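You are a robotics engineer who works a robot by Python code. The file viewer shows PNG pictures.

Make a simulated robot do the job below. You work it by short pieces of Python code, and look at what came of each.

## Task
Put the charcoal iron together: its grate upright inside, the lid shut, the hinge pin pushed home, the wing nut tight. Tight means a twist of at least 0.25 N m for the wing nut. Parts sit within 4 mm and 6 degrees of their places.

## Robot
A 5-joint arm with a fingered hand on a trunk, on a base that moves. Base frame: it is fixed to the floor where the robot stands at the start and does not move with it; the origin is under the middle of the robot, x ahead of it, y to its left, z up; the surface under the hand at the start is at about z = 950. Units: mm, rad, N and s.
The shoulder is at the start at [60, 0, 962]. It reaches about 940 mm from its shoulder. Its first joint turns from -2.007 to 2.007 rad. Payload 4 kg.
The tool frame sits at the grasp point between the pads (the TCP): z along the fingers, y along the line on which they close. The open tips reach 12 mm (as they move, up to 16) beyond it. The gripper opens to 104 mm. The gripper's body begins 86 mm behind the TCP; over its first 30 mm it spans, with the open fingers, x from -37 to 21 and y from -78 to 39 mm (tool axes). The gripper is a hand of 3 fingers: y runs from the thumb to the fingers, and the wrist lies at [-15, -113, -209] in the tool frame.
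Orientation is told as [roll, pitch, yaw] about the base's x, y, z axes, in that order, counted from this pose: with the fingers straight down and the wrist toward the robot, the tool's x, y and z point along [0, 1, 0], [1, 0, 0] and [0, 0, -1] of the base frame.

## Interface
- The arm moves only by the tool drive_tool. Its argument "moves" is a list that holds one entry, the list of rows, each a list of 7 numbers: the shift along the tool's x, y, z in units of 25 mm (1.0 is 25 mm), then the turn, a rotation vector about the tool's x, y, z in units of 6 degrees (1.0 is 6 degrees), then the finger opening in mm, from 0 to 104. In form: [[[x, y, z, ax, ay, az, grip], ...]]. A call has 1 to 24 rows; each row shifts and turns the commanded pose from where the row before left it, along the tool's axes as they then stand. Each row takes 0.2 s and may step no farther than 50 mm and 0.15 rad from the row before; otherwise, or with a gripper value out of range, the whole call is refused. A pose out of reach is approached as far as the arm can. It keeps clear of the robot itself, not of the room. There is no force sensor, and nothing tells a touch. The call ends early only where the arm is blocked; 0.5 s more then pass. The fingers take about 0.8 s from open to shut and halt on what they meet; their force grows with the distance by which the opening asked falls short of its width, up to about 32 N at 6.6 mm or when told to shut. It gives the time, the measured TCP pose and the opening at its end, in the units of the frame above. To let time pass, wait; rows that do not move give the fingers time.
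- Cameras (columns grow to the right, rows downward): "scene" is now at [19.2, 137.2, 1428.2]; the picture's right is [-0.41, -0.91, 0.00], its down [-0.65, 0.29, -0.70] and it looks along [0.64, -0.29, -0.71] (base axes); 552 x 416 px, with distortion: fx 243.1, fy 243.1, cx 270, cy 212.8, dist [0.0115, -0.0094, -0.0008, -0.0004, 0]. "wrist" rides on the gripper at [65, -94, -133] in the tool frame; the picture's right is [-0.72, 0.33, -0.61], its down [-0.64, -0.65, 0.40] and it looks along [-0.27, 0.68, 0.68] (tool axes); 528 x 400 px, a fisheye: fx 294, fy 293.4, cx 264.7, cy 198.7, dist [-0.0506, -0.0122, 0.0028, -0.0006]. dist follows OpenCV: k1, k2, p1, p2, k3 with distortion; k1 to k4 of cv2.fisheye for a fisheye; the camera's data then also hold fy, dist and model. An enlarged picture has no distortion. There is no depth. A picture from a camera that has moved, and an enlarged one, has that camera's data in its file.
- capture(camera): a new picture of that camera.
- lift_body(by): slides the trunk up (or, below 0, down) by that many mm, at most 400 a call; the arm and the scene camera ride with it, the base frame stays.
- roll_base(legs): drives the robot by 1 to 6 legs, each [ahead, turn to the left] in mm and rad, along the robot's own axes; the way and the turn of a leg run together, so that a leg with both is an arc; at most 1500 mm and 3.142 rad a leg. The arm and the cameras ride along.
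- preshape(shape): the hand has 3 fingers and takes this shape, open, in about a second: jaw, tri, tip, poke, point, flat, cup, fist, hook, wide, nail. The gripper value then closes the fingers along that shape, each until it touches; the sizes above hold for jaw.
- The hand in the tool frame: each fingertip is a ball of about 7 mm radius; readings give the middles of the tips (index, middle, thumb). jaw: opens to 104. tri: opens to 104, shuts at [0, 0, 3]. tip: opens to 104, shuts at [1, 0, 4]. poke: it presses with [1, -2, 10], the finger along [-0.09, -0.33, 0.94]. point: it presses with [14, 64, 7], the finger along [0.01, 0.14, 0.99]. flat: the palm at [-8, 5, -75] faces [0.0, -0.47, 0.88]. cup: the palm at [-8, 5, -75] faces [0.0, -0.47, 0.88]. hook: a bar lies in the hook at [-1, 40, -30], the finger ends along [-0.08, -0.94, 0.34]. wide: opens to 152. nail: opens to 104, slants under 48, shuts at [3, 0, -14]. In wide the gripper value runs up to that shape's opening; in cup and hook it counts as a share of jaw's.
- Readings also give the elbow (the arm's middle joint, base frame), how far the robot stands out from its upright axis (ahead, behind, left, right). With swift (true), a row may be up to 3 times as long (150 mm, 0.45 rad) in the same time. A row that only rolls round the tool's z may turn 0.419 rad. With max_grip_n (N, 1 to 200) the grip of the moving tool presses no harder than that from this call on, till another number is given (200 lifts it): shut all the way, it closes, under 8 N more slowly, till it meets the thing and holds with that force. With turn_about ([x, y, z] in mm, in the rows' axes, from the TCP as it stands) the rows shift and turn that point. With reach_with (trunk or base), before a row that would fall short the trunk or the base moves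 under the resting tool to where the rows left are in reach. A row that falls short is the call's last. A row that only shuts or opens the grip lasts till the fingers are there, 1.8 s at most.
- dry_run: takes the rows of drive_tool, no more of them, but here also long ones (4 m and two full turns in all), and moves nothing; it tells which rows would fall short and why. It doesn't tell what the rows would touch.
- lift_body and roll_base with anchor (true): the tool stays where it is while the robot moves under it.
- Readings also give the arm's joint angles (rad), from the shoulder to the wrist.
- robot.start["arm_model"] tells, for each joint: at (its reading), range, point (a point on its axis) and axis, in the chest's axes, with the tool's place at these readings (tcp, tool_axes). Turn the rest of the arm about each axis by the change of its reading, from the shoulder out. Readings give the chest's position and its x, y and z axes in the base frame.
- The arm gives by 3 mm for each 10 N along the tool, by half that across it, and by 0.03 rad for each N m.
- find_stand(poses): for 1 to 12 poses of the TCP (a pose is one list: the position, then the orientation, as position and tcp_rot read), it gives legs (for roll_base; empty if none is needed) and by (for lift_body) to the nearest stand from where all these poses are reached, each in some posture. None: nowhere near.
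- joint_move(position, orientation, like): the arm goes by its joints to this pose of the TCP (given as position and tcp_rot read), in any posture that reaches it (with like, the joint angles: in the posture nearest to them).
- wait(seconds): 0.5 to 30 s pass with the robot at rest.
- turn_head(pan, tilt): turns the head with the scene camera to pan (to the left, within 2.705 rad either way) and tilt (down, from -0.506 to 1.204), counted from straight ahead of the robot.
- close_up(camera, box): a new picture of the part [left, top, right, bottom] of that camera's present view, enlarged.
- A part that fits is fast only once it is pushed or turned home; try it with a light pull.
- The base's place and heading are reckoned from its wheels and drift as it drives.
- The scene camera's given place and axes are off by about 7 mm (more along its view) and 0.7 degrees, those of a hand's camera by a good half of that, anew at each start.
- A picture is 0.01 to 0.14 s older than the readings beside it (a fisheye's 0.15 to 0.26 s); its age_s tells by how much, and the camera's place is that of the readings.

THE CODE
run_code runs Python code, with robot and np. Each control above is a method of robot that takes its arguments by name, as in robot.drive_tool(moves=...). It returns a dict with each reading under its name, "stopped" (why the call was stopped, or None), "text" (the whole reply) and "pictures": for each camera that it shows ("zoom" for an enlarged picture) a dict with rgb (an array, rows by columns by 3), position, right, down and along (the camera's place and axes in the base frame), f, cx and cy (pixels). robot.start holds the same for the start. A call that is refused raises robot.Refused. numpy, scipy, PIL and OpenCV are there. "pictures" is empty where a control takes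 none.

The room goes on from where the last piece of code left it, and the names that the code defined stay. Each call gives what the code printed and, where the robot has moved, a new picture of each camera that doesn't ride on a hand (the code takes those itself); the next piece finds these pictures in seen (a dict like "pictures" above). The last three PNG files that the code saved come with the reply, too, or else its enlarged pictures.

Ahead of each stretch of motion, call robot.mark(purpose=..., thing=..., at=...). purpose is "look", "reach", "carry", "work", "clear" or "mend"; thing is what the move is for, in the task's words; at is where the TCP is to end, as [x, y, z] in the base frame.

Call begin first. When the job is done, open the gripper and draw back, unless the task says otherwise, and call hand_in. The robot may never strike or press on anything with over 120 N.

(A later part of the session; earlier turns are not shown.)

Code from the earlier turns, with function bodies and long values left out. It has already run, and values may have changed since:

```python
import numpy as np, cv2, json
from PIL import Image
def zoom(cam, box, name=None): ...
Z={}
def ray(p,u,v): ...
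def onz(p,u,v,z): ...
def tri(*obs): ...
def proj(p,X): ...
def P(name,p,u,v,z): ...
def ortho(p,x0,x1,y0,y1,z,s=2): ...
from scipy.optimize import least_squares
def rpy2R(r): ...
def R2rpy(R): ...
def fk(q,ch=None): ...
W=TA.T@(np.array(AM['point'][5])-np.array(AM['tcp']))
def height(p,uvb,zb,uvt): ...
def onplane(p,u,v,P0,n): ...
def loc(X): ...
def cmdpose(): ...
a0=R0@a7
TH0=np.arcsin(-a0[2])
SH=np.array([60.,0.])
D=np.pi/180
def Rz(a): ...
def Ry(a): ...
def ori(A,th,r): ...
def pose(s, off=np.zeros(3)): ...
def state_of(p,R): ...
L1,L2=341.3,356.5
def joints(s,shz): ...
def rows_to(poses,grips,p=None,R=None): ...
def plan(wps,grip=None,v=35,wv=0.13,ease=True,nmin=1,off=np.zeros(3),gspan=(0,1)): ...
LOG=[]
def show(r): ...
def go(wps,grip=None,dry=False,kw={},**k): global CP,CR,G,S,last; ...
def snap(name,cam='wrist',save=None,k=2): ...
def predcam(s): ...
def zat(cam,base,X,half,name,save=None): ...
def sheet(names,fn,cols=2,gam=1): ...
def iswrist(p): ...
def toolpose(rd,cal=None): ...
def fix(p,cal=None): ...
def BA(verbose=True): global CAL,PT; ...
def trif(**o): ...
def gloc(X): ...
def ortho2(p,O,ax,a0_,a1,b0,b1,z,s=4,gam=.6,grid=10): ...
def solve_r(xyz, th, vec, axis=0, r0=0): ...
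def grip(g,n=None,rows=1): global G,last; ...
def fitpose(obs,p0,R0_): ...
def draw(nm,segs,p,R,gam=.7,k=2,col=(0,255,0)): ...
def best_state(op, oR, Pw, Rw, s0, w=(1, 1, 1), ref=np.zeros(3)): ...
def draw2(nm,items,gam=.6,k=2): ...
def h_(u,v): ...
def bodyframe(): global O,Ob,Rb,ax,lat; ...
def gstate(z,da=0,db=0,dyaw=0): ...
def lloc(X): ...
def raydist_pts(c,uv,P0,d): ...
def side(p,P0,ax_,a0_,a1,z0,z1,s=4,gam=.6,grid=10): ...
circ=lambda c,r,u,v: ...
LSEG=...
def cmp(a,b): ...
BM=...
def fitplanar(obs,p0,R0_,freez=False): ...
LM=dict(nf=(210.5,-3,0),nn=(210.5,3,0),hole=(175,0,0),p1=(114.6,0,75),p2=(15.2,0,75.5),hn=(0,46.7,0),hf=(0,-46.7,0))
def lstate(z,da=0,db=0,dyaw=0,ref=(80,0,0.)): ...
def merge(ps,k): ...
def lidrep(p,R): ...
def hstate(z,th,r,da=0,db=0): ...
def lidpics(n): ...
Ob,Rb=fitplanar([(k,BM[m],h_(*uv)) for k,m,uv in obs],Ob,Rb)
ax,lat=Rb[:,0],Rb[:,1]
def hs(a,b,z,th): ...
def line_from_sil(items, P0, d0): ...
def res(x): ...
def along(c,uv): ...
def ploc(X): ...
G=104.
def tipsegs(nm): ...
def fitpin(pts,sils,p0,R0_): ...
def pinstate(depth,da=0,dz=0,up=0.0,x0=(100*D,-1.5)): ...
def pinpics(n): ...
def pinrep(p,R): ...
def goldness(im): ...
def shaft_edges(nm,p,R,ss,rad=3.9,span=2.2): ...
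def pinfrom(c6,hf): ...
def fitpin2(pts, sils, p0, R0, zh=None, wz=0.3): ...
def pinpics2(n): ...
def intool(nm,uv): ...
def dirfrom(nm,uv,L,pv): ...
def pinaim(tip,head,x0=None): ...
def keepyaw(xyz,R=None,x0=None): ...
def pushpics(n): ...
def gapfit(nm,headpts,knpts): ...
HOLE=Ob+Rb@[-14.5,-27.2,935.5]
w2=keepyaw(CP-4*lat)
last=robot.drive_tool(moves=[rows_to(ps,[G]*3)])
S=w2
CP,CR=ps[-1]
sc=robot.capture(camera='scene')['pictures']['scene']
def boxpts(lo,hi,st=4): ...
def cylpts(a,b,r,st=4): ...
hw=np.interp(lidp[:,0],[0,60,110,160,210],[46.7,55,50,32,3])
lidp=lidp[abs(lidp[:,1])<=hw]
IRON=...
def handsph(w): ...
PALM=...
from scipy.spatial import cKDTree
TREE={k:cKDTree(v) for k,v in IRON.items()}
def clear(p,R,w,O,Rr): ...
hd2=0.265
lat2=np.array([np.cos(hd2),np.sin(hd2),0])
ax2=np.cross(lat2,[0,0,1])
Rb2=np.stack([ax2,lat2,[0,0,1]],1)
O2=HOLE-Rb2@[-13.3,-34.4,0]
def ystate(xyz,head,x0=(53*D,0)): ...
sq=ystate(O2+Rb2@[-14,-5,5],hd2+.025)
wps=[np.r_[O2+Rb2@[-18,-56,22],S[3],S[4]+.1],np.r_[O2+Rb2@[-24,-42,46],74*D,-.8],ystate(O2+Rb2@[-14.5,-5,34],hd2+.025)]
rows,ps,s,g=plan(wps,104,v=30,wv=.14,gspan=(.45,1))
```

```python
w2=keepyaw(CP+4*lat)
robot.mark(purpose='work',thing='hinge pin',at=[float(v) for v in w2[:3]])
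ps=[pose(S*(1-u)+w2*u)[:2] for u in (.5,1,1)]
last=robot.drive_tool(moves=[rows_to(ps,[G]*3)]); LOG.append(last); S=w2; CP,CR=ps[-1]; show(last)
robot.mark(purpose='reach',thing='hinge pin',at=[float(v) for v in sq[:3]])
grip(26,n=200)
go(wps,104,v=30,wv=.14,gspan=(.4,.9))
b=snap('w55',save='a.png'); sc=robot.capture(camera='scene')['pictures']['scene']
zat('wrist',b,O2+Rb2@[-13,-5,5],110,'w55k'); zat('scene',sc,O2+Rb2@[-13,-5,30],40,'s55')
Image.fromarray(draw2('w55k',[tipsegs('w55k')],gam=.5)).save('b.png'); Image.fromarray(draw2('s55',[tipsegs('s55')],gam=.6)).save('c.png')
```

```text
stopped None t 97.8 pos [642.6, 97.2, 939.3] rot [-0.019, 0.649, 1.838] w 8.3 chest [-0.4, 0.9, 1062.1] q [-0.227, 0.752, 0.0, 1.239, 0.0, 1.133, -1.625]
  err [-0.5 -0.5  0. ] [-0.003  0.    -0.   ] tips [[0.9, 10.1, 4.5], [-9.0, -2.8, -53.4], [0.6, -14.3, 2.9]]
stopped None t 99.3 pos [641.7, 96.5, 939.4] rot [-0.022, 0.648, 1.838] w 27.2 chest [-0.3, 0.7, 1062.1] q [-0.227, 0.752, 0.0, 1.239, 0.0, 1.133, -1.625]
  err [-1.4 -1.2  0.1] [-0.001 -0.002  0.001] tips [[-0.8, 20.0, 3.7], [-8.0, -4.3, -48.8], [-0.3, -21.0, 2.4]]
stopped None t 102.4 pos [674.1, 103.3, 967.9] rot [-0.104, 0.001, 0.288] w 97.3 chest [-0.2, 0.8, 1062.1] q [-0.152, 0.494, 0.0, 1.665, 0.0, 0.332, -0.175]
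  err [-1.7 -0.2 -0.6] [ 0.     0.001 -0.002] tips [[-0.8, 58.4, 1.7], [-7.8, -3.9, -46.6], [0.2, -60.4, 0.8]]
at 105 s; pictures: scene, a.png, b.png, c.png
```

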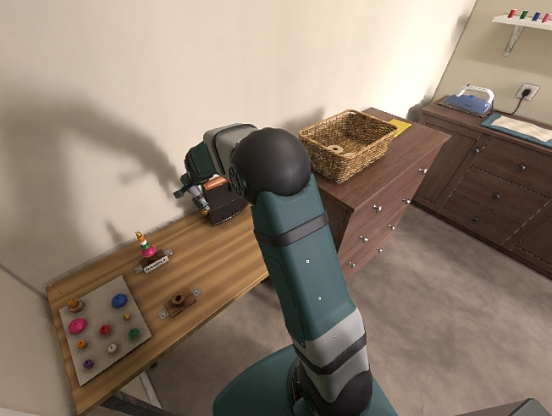

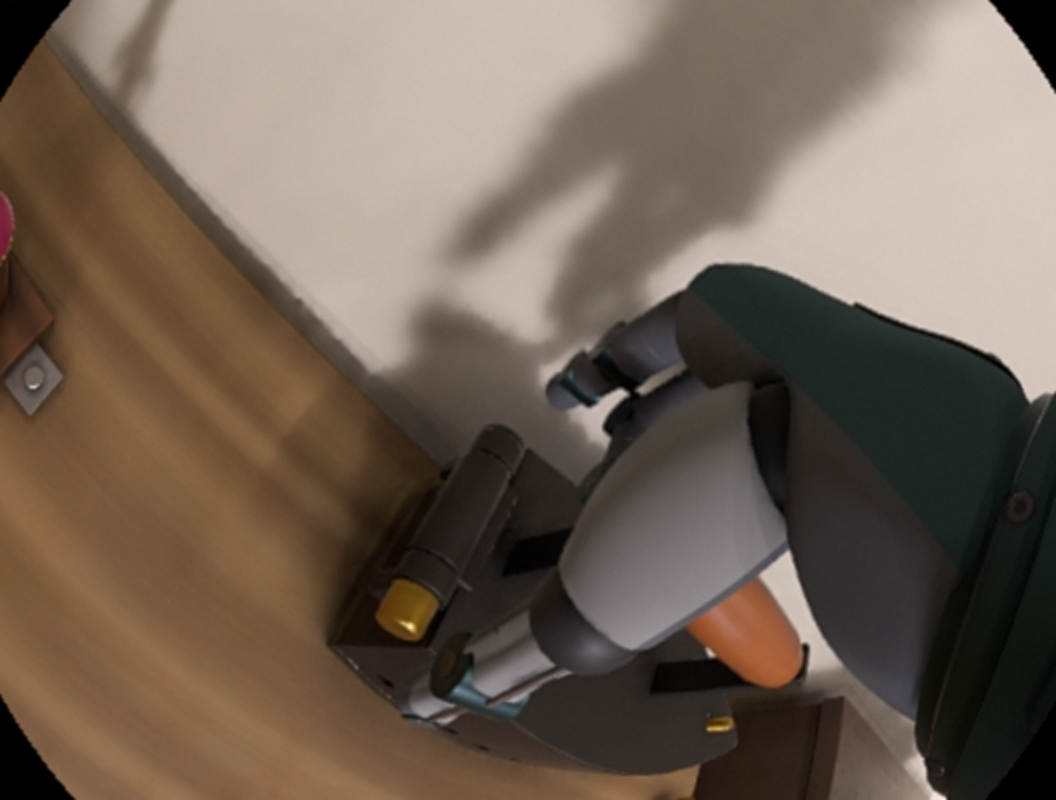

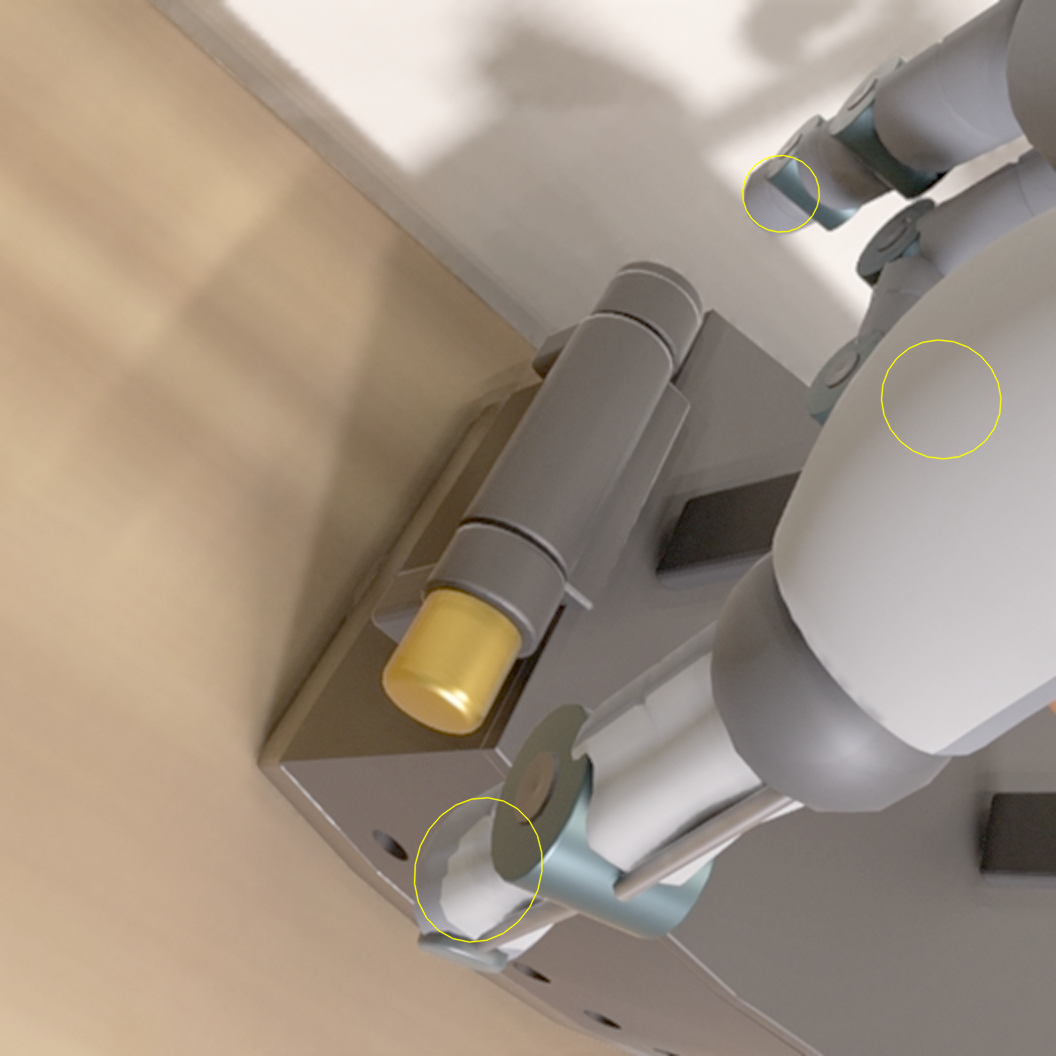

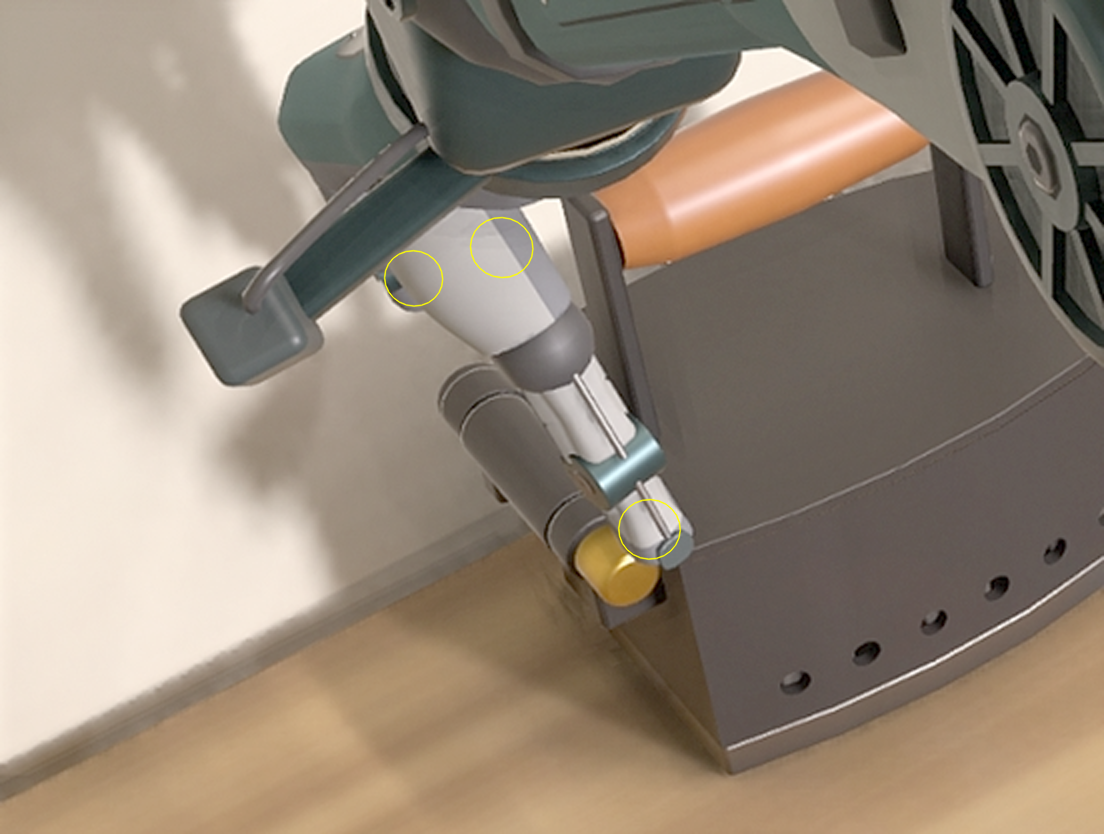

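```python
zat('wrist',Z['w55'],O2+Rb2@[175,0,5],20,'w55n')
obs=[('w55k',(0,46.7,0),h_(712,311)),('w55k',(0,-46.7,-4.5),h_(497,748)),('w55k',(-13.3,-47.9,0),h_(430,697)),('w55k',(0,-46.7,-77),h_(281,765)),('w55k',(12.6,-10,0),h_(657,574)),('w55k',(112.3,-10,0),h_(981,872))]
O3,R3=fitplanar(obs,O2,Rb2,freez=False); print(O3,np.arctan2(R3[1,1],R3[0,1]),Rb2.T@(O3-O2))
O4,R4=fitplanar(obs,O2,Rb2,freez=True); print(O4,np.arctan2(R4[1,1],R4[0,1]),Rb2.T@(O4-O2))
HSEG=[circ([-13.3,b,0],r,[1,0,0],[0,0,1]) for b,r in ((-47.9,8),(-34.4,9.7),(-23.3,9.7),(23.3,9.7),(34.4,9.7),(38,8))]+[circ([175,0,z],4,[1,0,0],[0,1,0]) for z in (0,11.3)]
Image.fromarray(draw2('w55k',[(LSEG[:5]+HSEG,O3,R3,(0,255,0))],gam=.5)).save('a.png'); Image.fromarray(draw2('s55',[(LSEG[:5]+HSEG,O3,R3,(0,255,0))],gam=.6)).save('b.png')
Image.fromarray(draw2('w55n',[(LSEG[:5]+HSEG,O3,R3,(0,255,0))],gam=.5)).save('c.png')
for nm,p in (('now',(CP,CR)),('sq',pose(sq)[:2])):
    print(nm,[ (R3.T@(p[0]+p[1]@np.array(t)-O3)).round(1) for t in ([0,58.4,2],[0,-60.4,1],[0,50,3],[0,-50,3])])
```

```text
res mm [ 1.2 -0.8 -0.7 -0.1  1.8  1.2 -0.7 -0.8 -0.1  1.6  0.1 -0.1] x [ 4.438 -0.893  0.007  0.   ]
[688.899  89.92  934.525] 0.271504541564808 [2.024 4.049 0.   ]
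res mm [ 1.1 -0.4 -0.6 -0.1  1.9  1.2 -0.4 -0.9 -0.1  1.7 -0.2 -0.2] x [ 4.911 -1.335  0.006 -0.788]
[689.372  89.479 933.738] 0.27112210326923525 [ 2.574  4.389 -0.788]
now [array([-17.5,  49.5,  32. ]), array([-15.4, -69.3,  33. ]), array([-17.2,  41.1,  31. ]), array([-15.3, -58.9,  31. ])]
sq [array([-17. ,  49.4,   3. ]), array([-14.9, -69.3,   4. ]), array([-16.7,  41.1,   2. ]), array([-14.8, -58.9,   2. ])]
at 107 s; pictures: a.png, b.png, c.png
```

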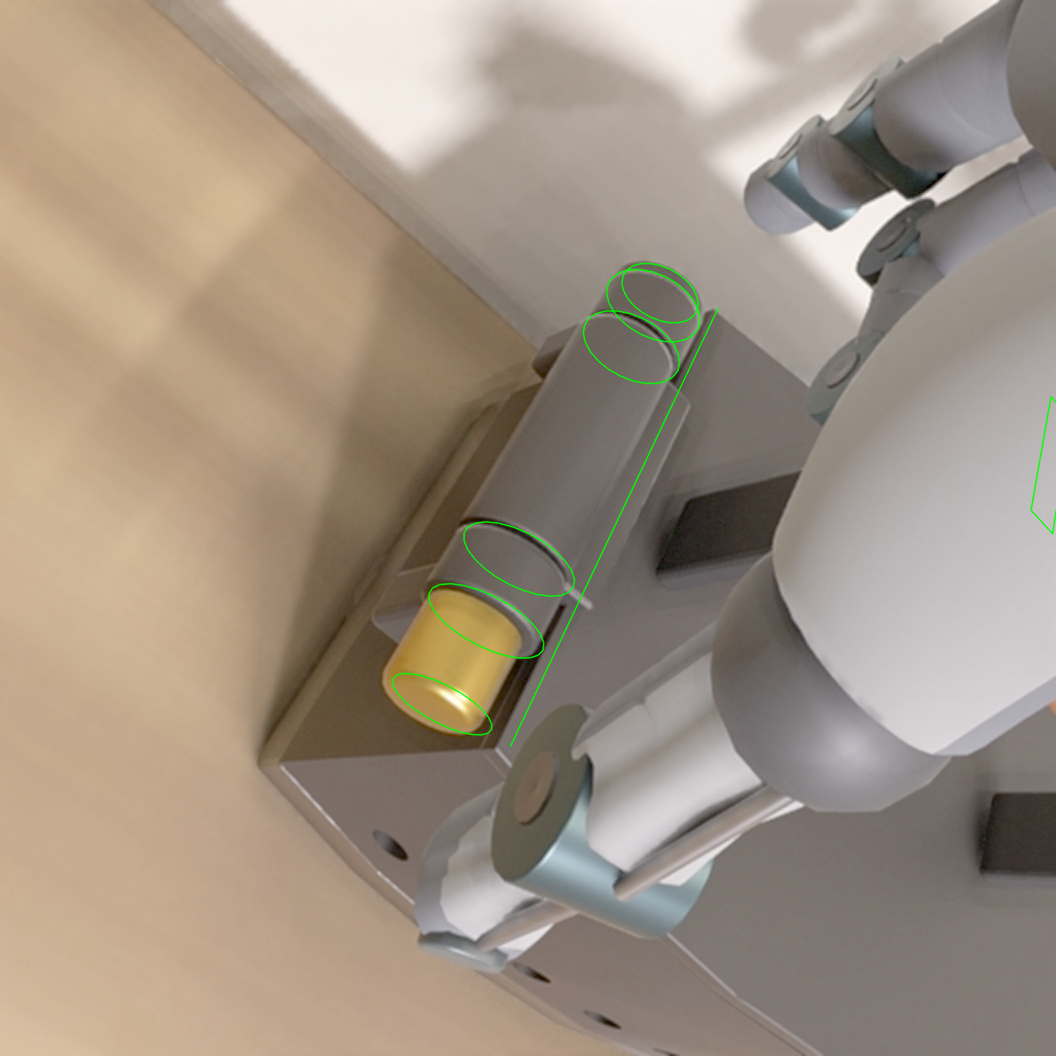

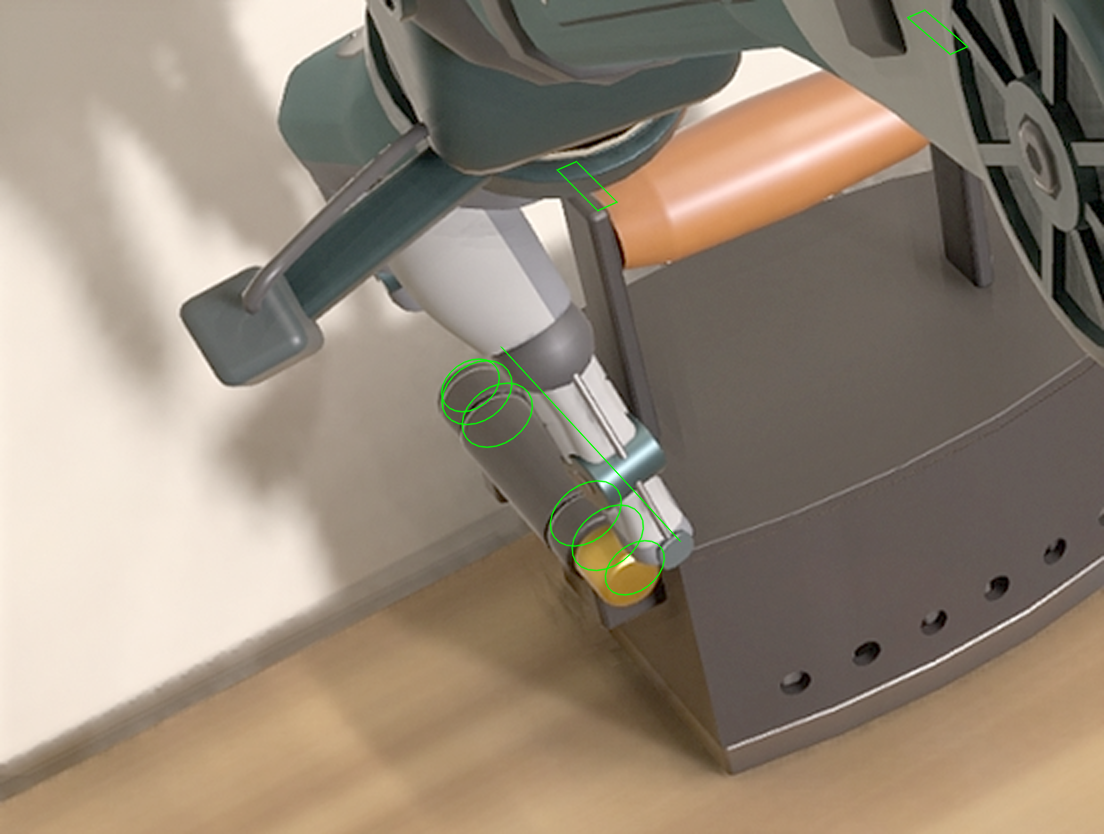

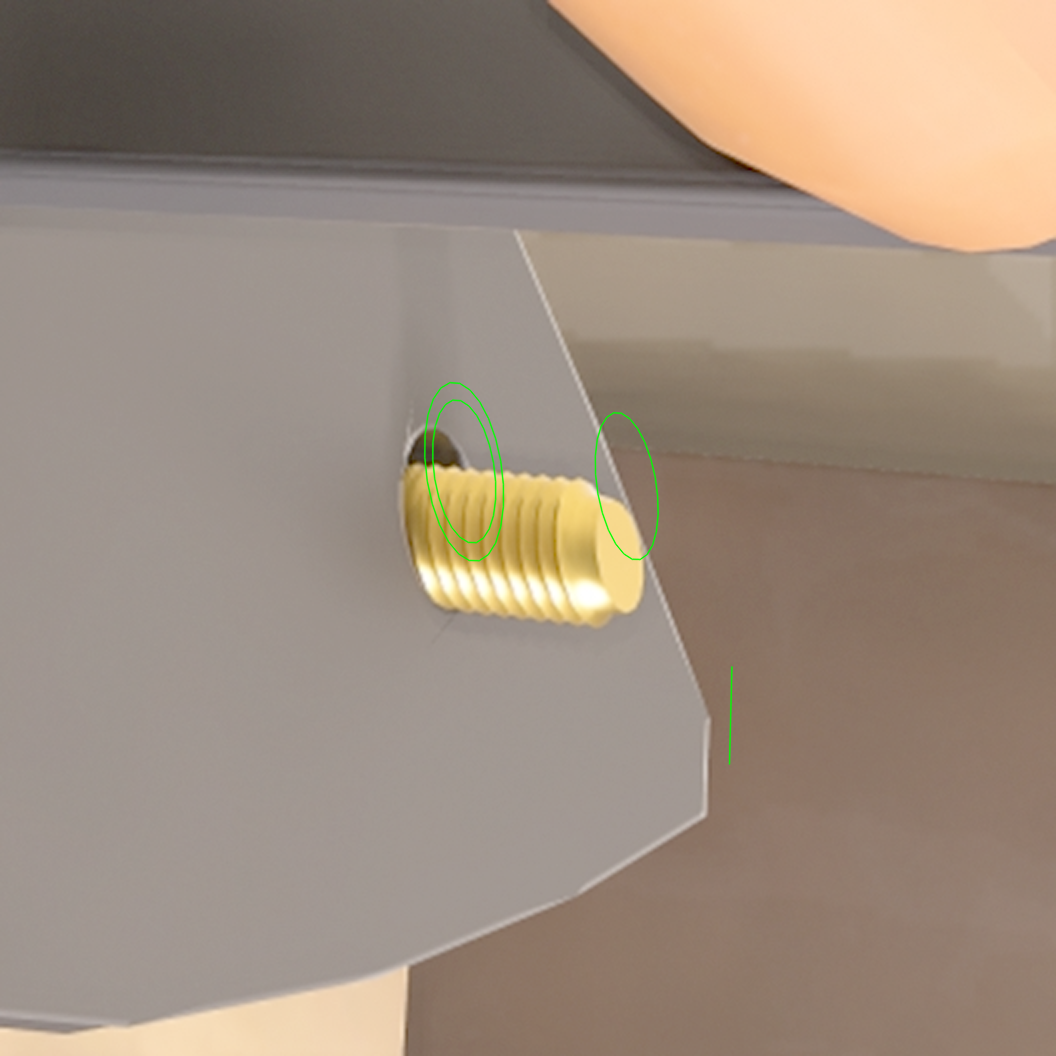

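```python
last=robot.wait(seconds=.5); LOG.append(last); show(last)
b=snap('w56'); sc=robot.capture(camera='scene')['pictures']['scene']
zat('wrist',b,O2+Rb2@[-13,-5,5],110,'w56k'); zat('scene',sc,O2+Rb2@[-13,-5,30],40,'s56'); zat('wrist',b,O2+Rb2@[-13,-36,0],30,'w56h')
Image.fromarray(draw2('w56k',[(LSEG[:5]+HSEG,O3,R3,(0,255,0)),tipsegs('w56k')],gam=.5)).save('a.png'); Image.fromarray(draw2('s56',[tipsegs('s56')],gam=.6)).save('b.png'); Image.fromarray(draw2('w56h',[],gam=.5)).save('c.png')
```

```text
stopped None t 109.6 pos [673.7, 103.1, 968.1] rot [-0.106, 0.001, 0.29] w 97.3 chest [-0.4, 0.7, 1062.1] q [-0.152, 0.492, 0.0, 1.665, 0.0, 0.332, -0.176]
  err [-2.1 -0.4 -0.4] [-0.002  0.001  0.   ] tips [[-0.8, 58.4, 1.7], [-7.8, -3.9, -46.6], [0.2, -60.4, 0.8]]
at 112 s; pictures: scene, a.png, b.png, c.png
```

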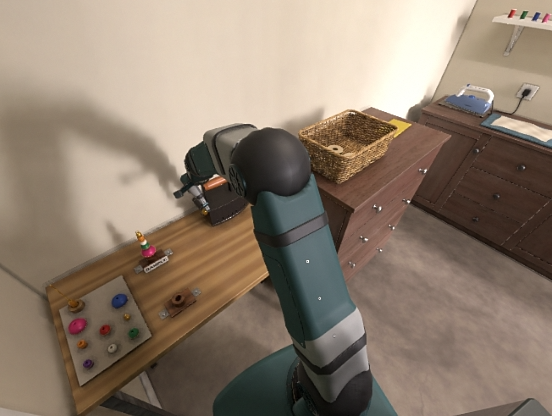

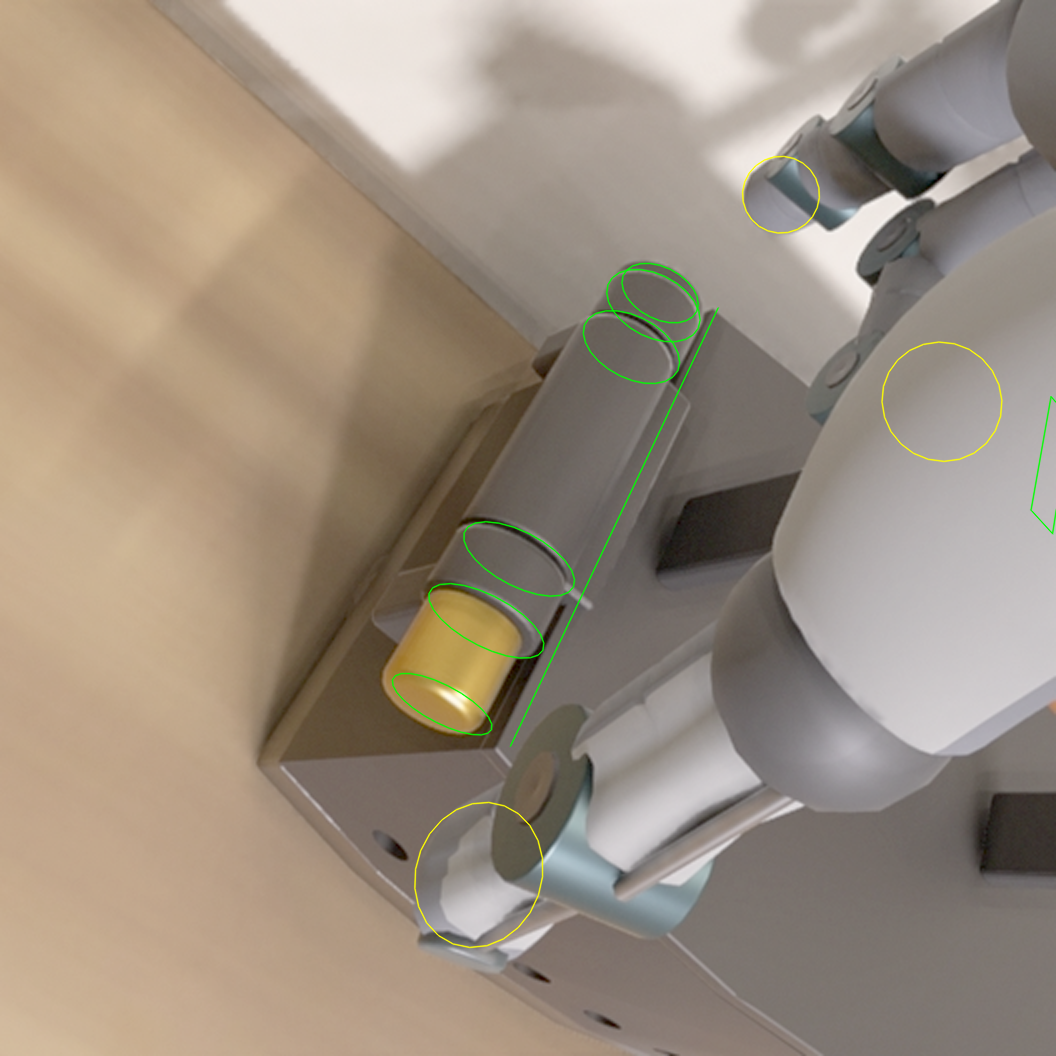

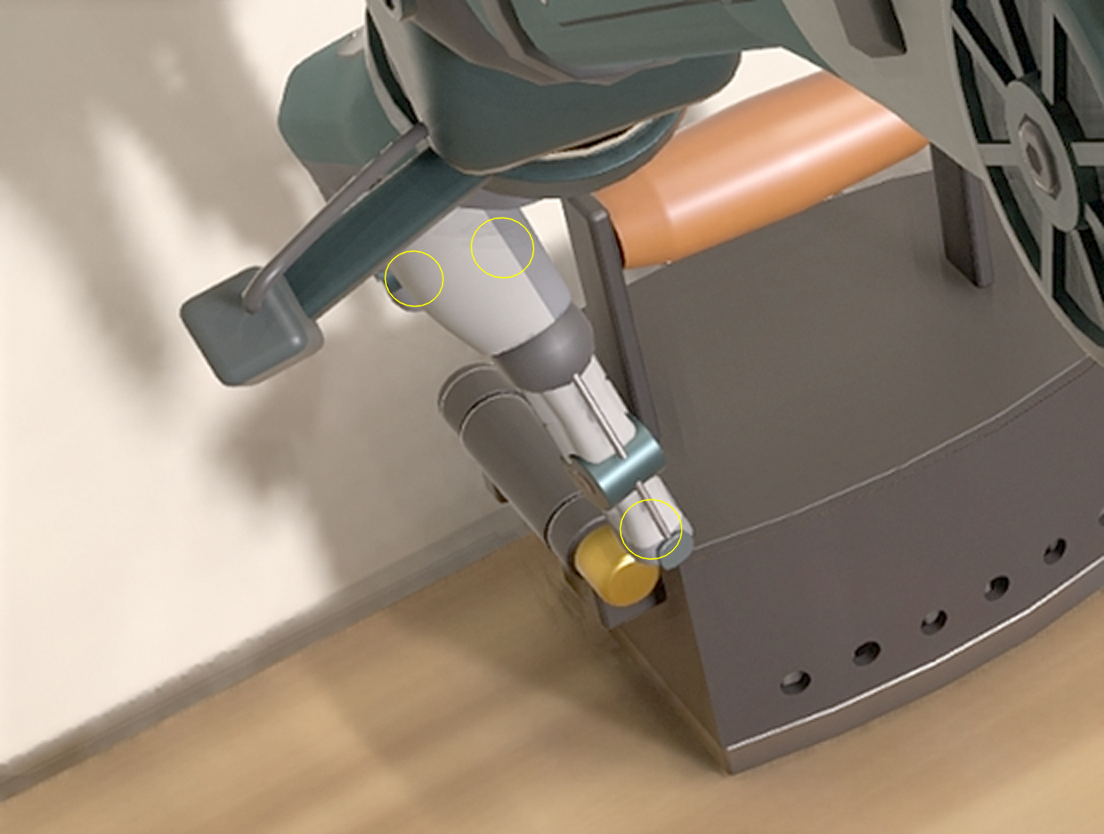

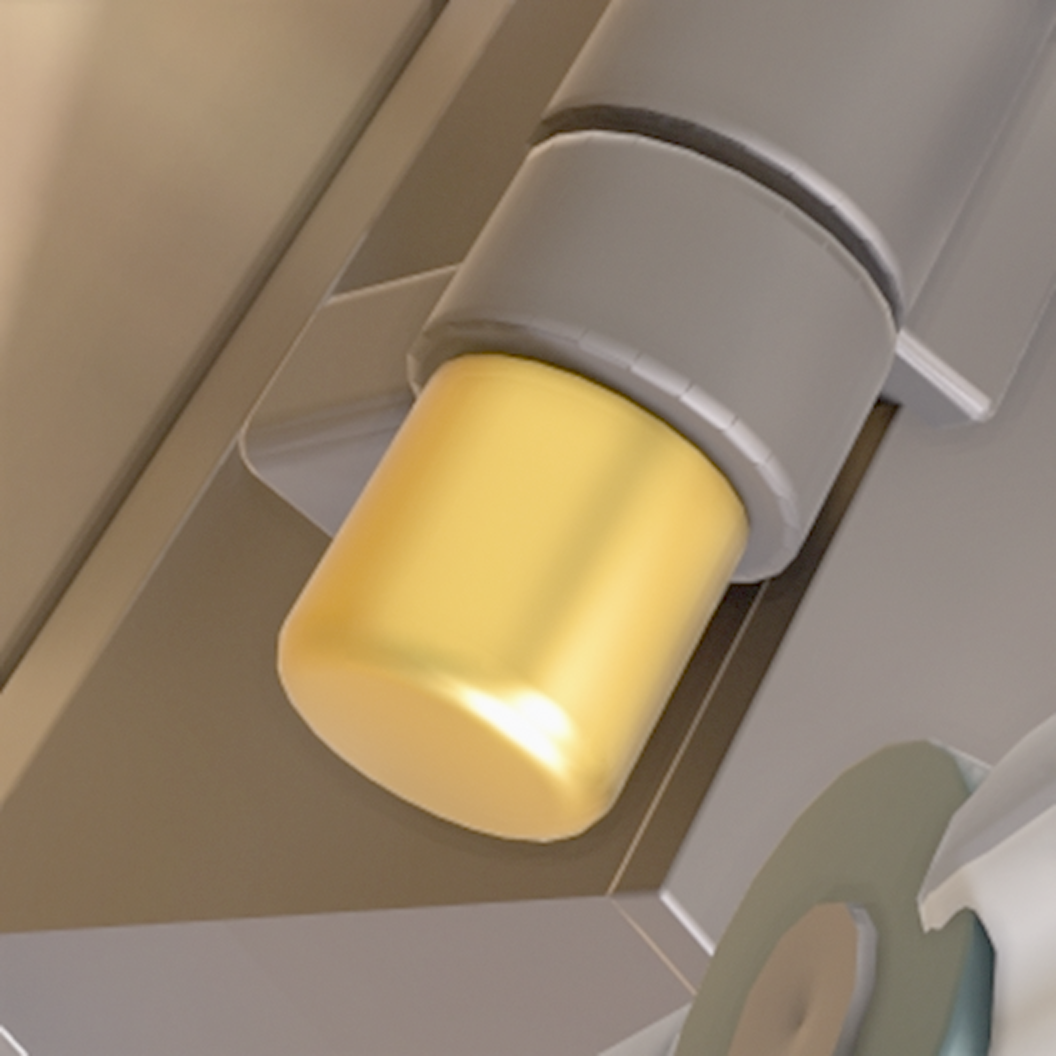

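```python
for uv in ((150,0),(350,185),(535,345)): print('table edge',(R3.T@(onz(fix('w56k'),*h_(*uv),849)-O3)).round(1))
for uv in ((10,800),(480,555)): print('table edge s',(R3.T@(onz(fix('s56'),*h_(*uv),849)-O3)).round(1))
O3b=O3-R3[:,0]*.8; hd3=np.arctan2(R3[1,1],R3[0,1])
sq=ystate(O3b+R3@[-13.6,-3.5,4],hd3+.012); p,R,_=pose(sq); print(sq,clear(p,R,100,O3b,R3))
print([ (R3.T@(p+R@np.array(t)-O3b)).round(1) for t in ([0,58.4,2],[0,-60.4,1],[0,50,3],[0,-50,3])])
```

```text
table edge [-121.3   66.9  -85.5]
table edge [-60.1  67.3 -85.5]
table edge [  3.9  70.4 -85.5]
table edge s [-152.5   63.2  -85.5]
table edge s [-14.1  68.6 -85.5]
[681.666 102.854 938.525   0.918  -0.168] {'post': (np.float64(11.7), np.float64(4.8)), 'handle': (np.float64(18.9), np.float64(10.0)), 'lid': (np.float64(9.3), np.float64(67.4)), 'hinge': (np.float64(5.6), np.float64(56.3)), 'bmax': 70}
[array([-14.1,  54.9,   2. ]), array([-12.8, -63.9,   3. ]), array([-13.9,  46.5,   1. ]), array([-12.7, -53.5,   1. ])]
at 112 s; pictures: none, as the robot has not moved
```

```python
sq=ystate(O3b+R3@[-13.6,-4.0,4],hd3+.012)
robot.mark(purpose='reach',thing='hinge pin',at=[float(v) for v in sq[:3]])
go([sq],grip=100,v=9)
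def sqpics(n):
    b=snap('w%d'%n); sc=robot.capture(camera='scene')['pictures']['scene']
    zat('wrist',b,O3b+R3@[-13,-5,0],100,'w%dk'%n); zat('scene',sc,O3b+R3@[-13,-15,20],34,'s%d'%n)
    Image.fromarray(draw2('w%dk'%n,[],gam=.5)).save('a.png'); Image.fromarray(draw2('s%d'%n,[],gam=.6)).save('b.png')
sqpics(57)
```

```text
stopped None t 114.2 pos [680.9, 102.8, 939.0] rot [-0.103, 0.001, 0.287] w 92.1 chest [-0.3, 0.7, 1062.1] q [-0.148, 0.555, 0.0, 1.66, 0.0, 0.274, -0.171]
  err [-0.3  0.1  0.5] [-0.002  0.001  0.003] tips [[0.1, 57.7, 3.3], [-7.8, -3.9, -46.6], [-0.4, -58.0, 2.3]]
at 116 s; pictures: scene, a.png, b.png
```

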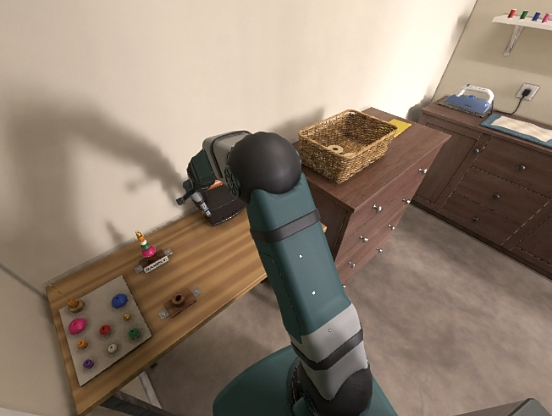

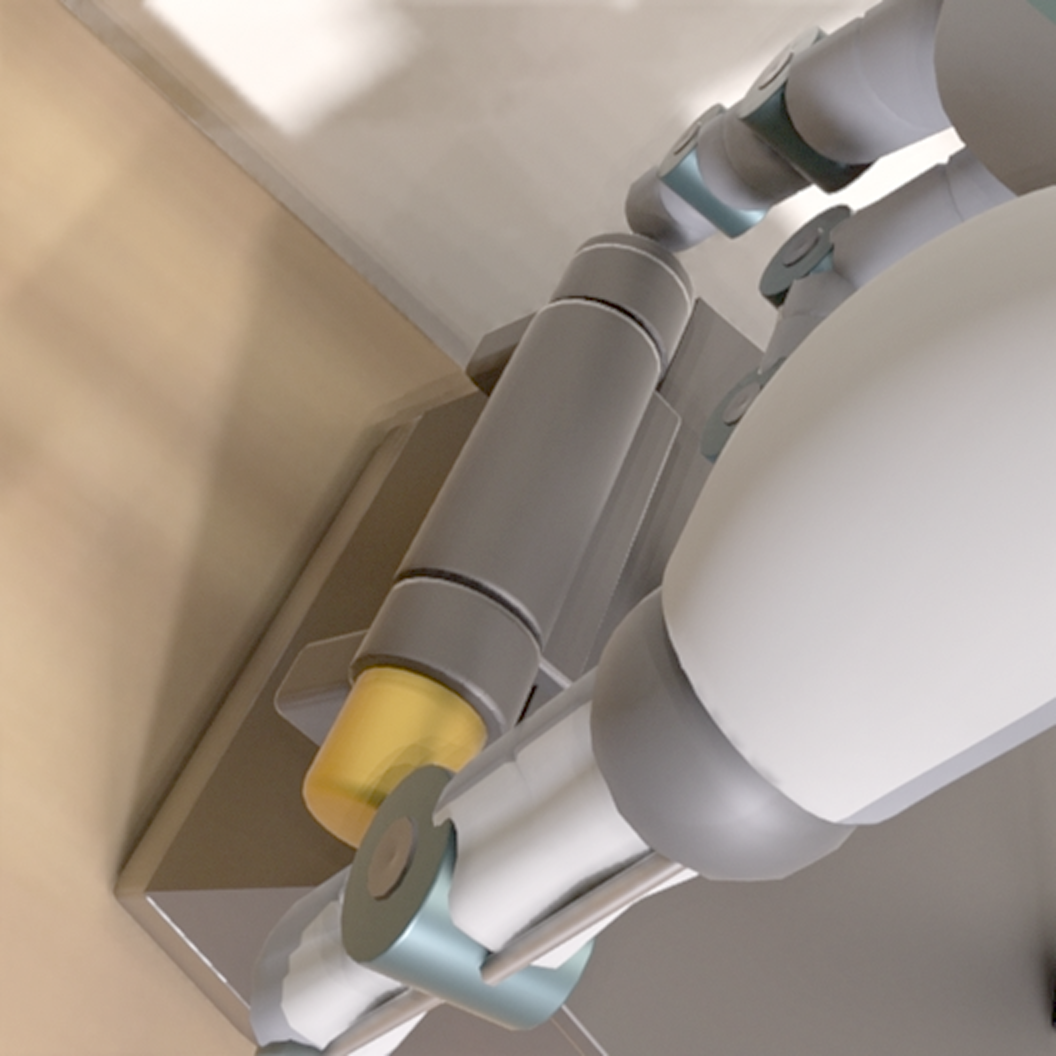

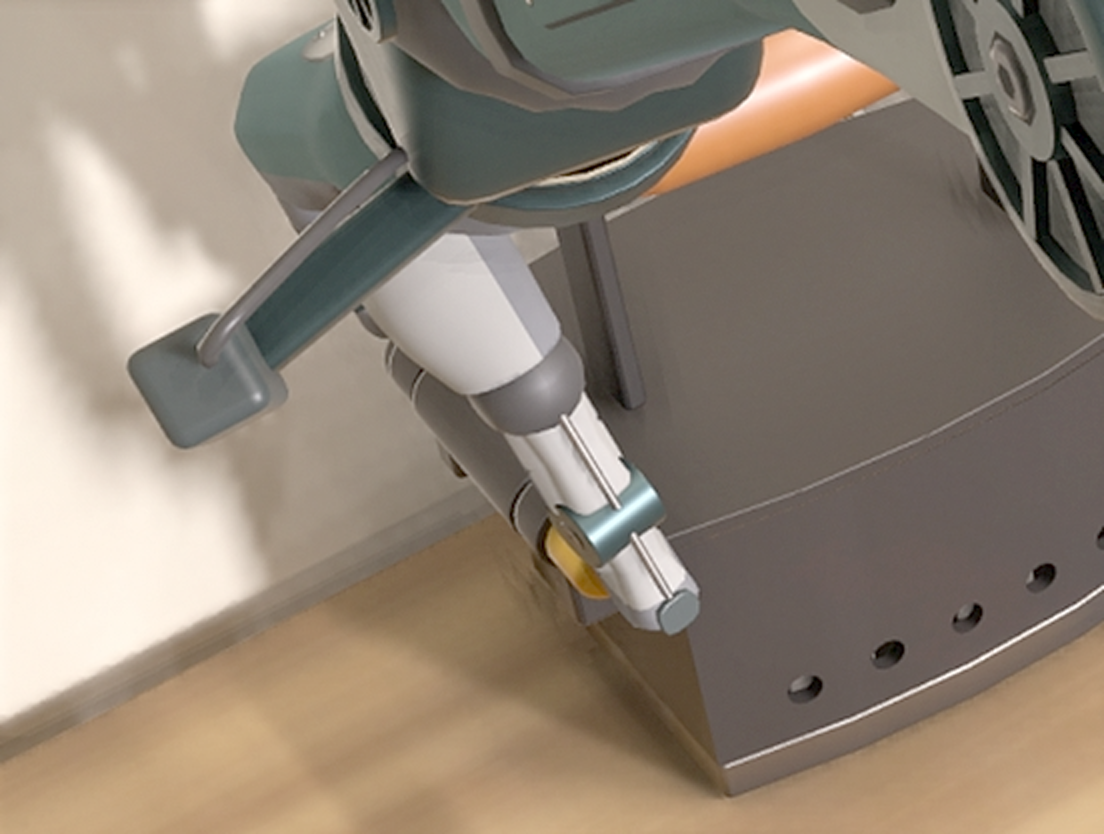

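```python
pt,Rt=toolpose(last); ft=np.array(last['fingertips'])
print('by readings',[(R3.T@(pt+Rt@t-O3b)).round(1) for t in ft])
for z in (0,3):
    zz=934.5+z
    print(z,'thumb w',(R3.T@(onz(fix('w57k'),*h_(330,965),zz)-O3b)).round(1),'s',(R3.T@(onz(fix('s57'),*h_(657,592),zz)-O3b)).round(1),'index w',(R3.T@(onz(fix('w57k'),*h_(668,208),zz)-O3b)).round(1))
print('head w',(R3.T@(onz(fix('w57k'),*h_(385,812),934.5)-O3b)).round(1))
AXL=[[[-13.3,-80,0],[-13.3,70,0]]]
Image.fromarray(draw2('w57k',[(HSEG+AXL,O3b,R3,(0,255,0)),tipsegs('w57k')],gam=.5)).save('a.png'); Image.fromarray(draw2('s57',[(HSEG+AXL,O3b,R3,(0,255,0)),tipsegs('s57')],gam=.6)).save('b.png')
```

```text
by readings [array([-14.4,  53.4,   1.1]), array([-10.7,  -8.1,  51.6]), array([-12.2, -62.2,   2.3])]
0 thumb w [-12.1 -63.3  -0. ] s [-11.6 -63.2  -0. ] index w [-12.9  52.6  -0. ]
3 thumb w [-13.9 -64.1   3. ] s [-12.7 -66.1   3. ] index w [-14.7  49.1   3. ]
head w [-13.7 -48.3  -0. ]
at 116 s; pictures: a.png, b.png
```

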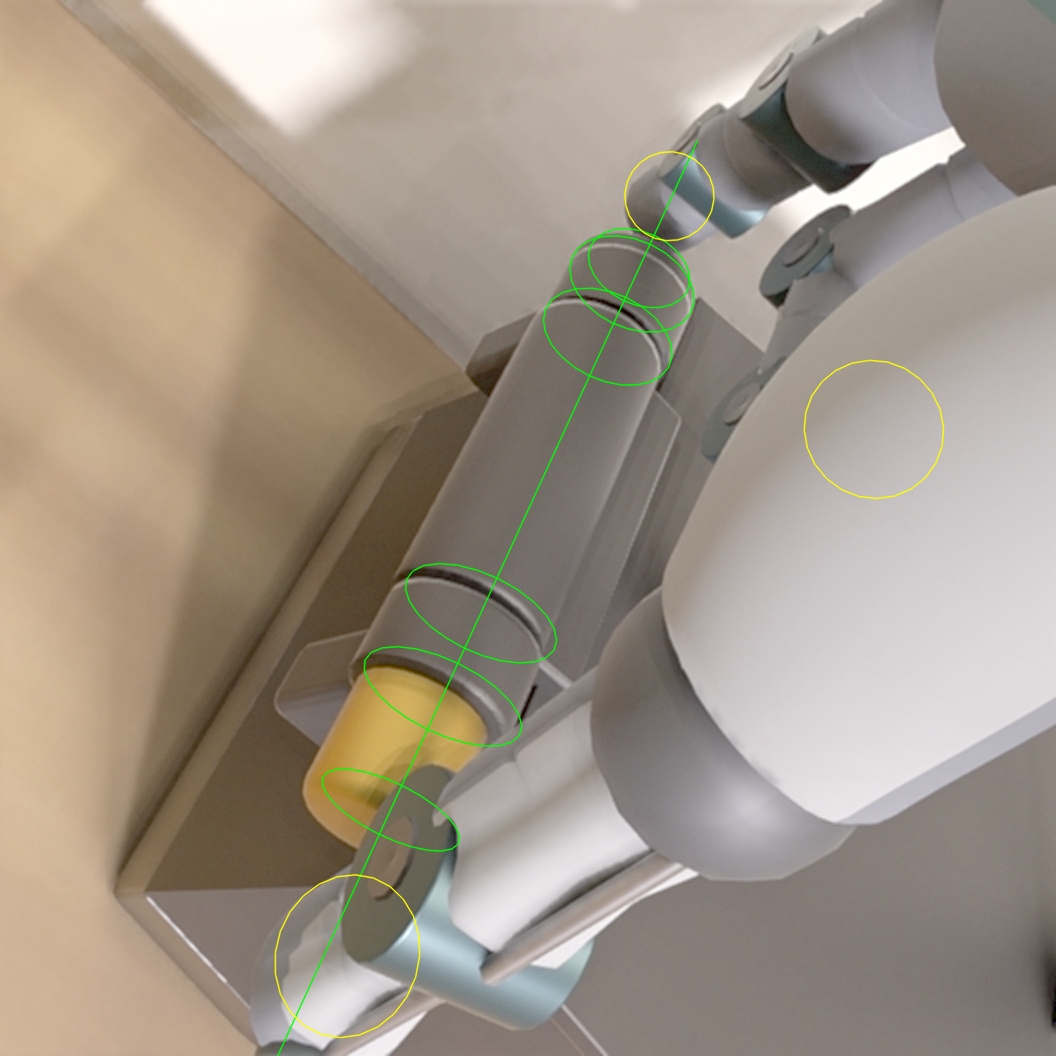

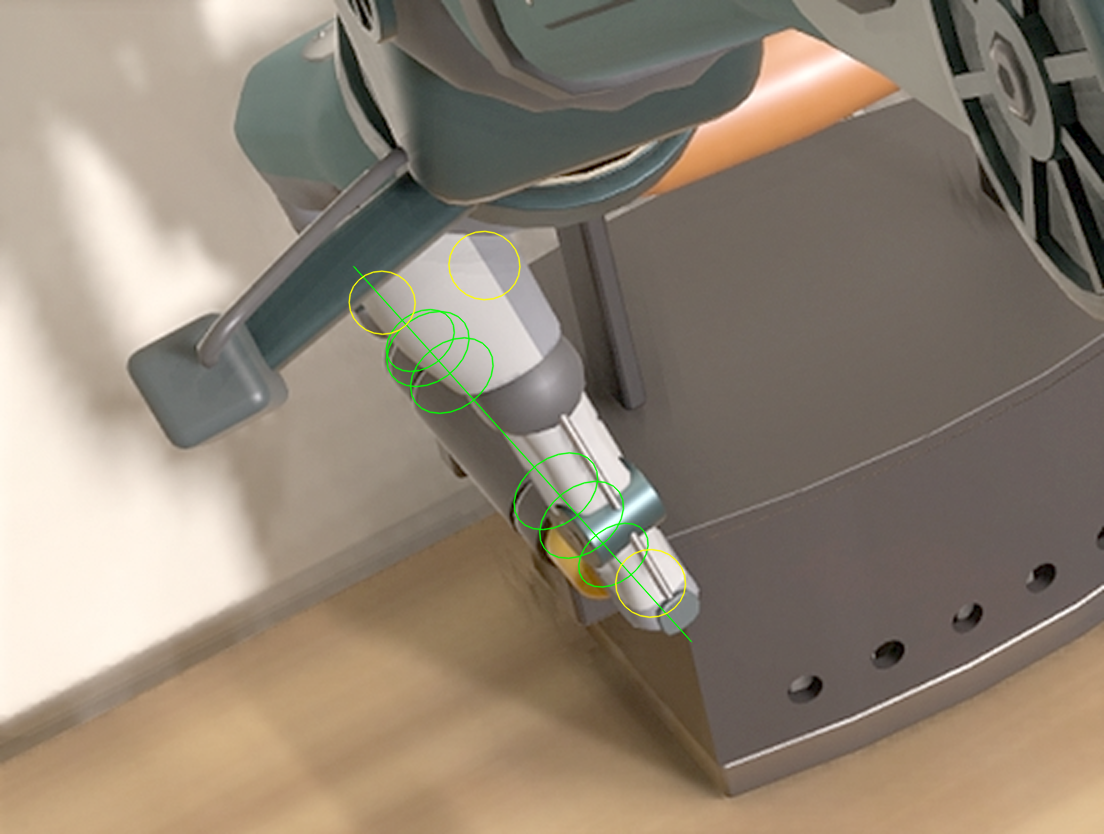

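```python
robot.mark(purpose='work',thing='hinge pin',at=[float(v) for v in CP])
w2=S.copy(); w2[:3]=CP-1.0*R3[:,0]+[0,0,-.7]
ps=[pose(w2)[:2]]*4
last=robot.drive_tool(moves=[rows_to(ps,[92,85,76,60])],max_grip_n=200); LOG.append(last); S=w2; CP,CR=ps[-1]; G=60.; show(last)
sqpics(58)
zat('wrist',Z['w58'],O3b+R3@[-13,-36,0],30,'w58h'); Image.fromarray(draw2('w58h',[],gam=.5)).save('c.png')
```

```text
stopped None t 127.7 pos [680.6, 104.8, 938.0] rot [-0.102, 0.0, 0.288] w 82.7 chest [-0.3, 0.9, 1062.1] q [-0.152, 0.553, 0.0, 1.663, 0.0, 0.272, -0.169]
  err [-0.3  1.1  0.2] [-0.    -0.     0.003] tips [[-0.9, 47.2, 4.0], [-8.8, -2.5, -59.8], [-0.6, -48.1, 3.2]]
at 132 s; pictures: scene, a.png, b.png, c.png
```

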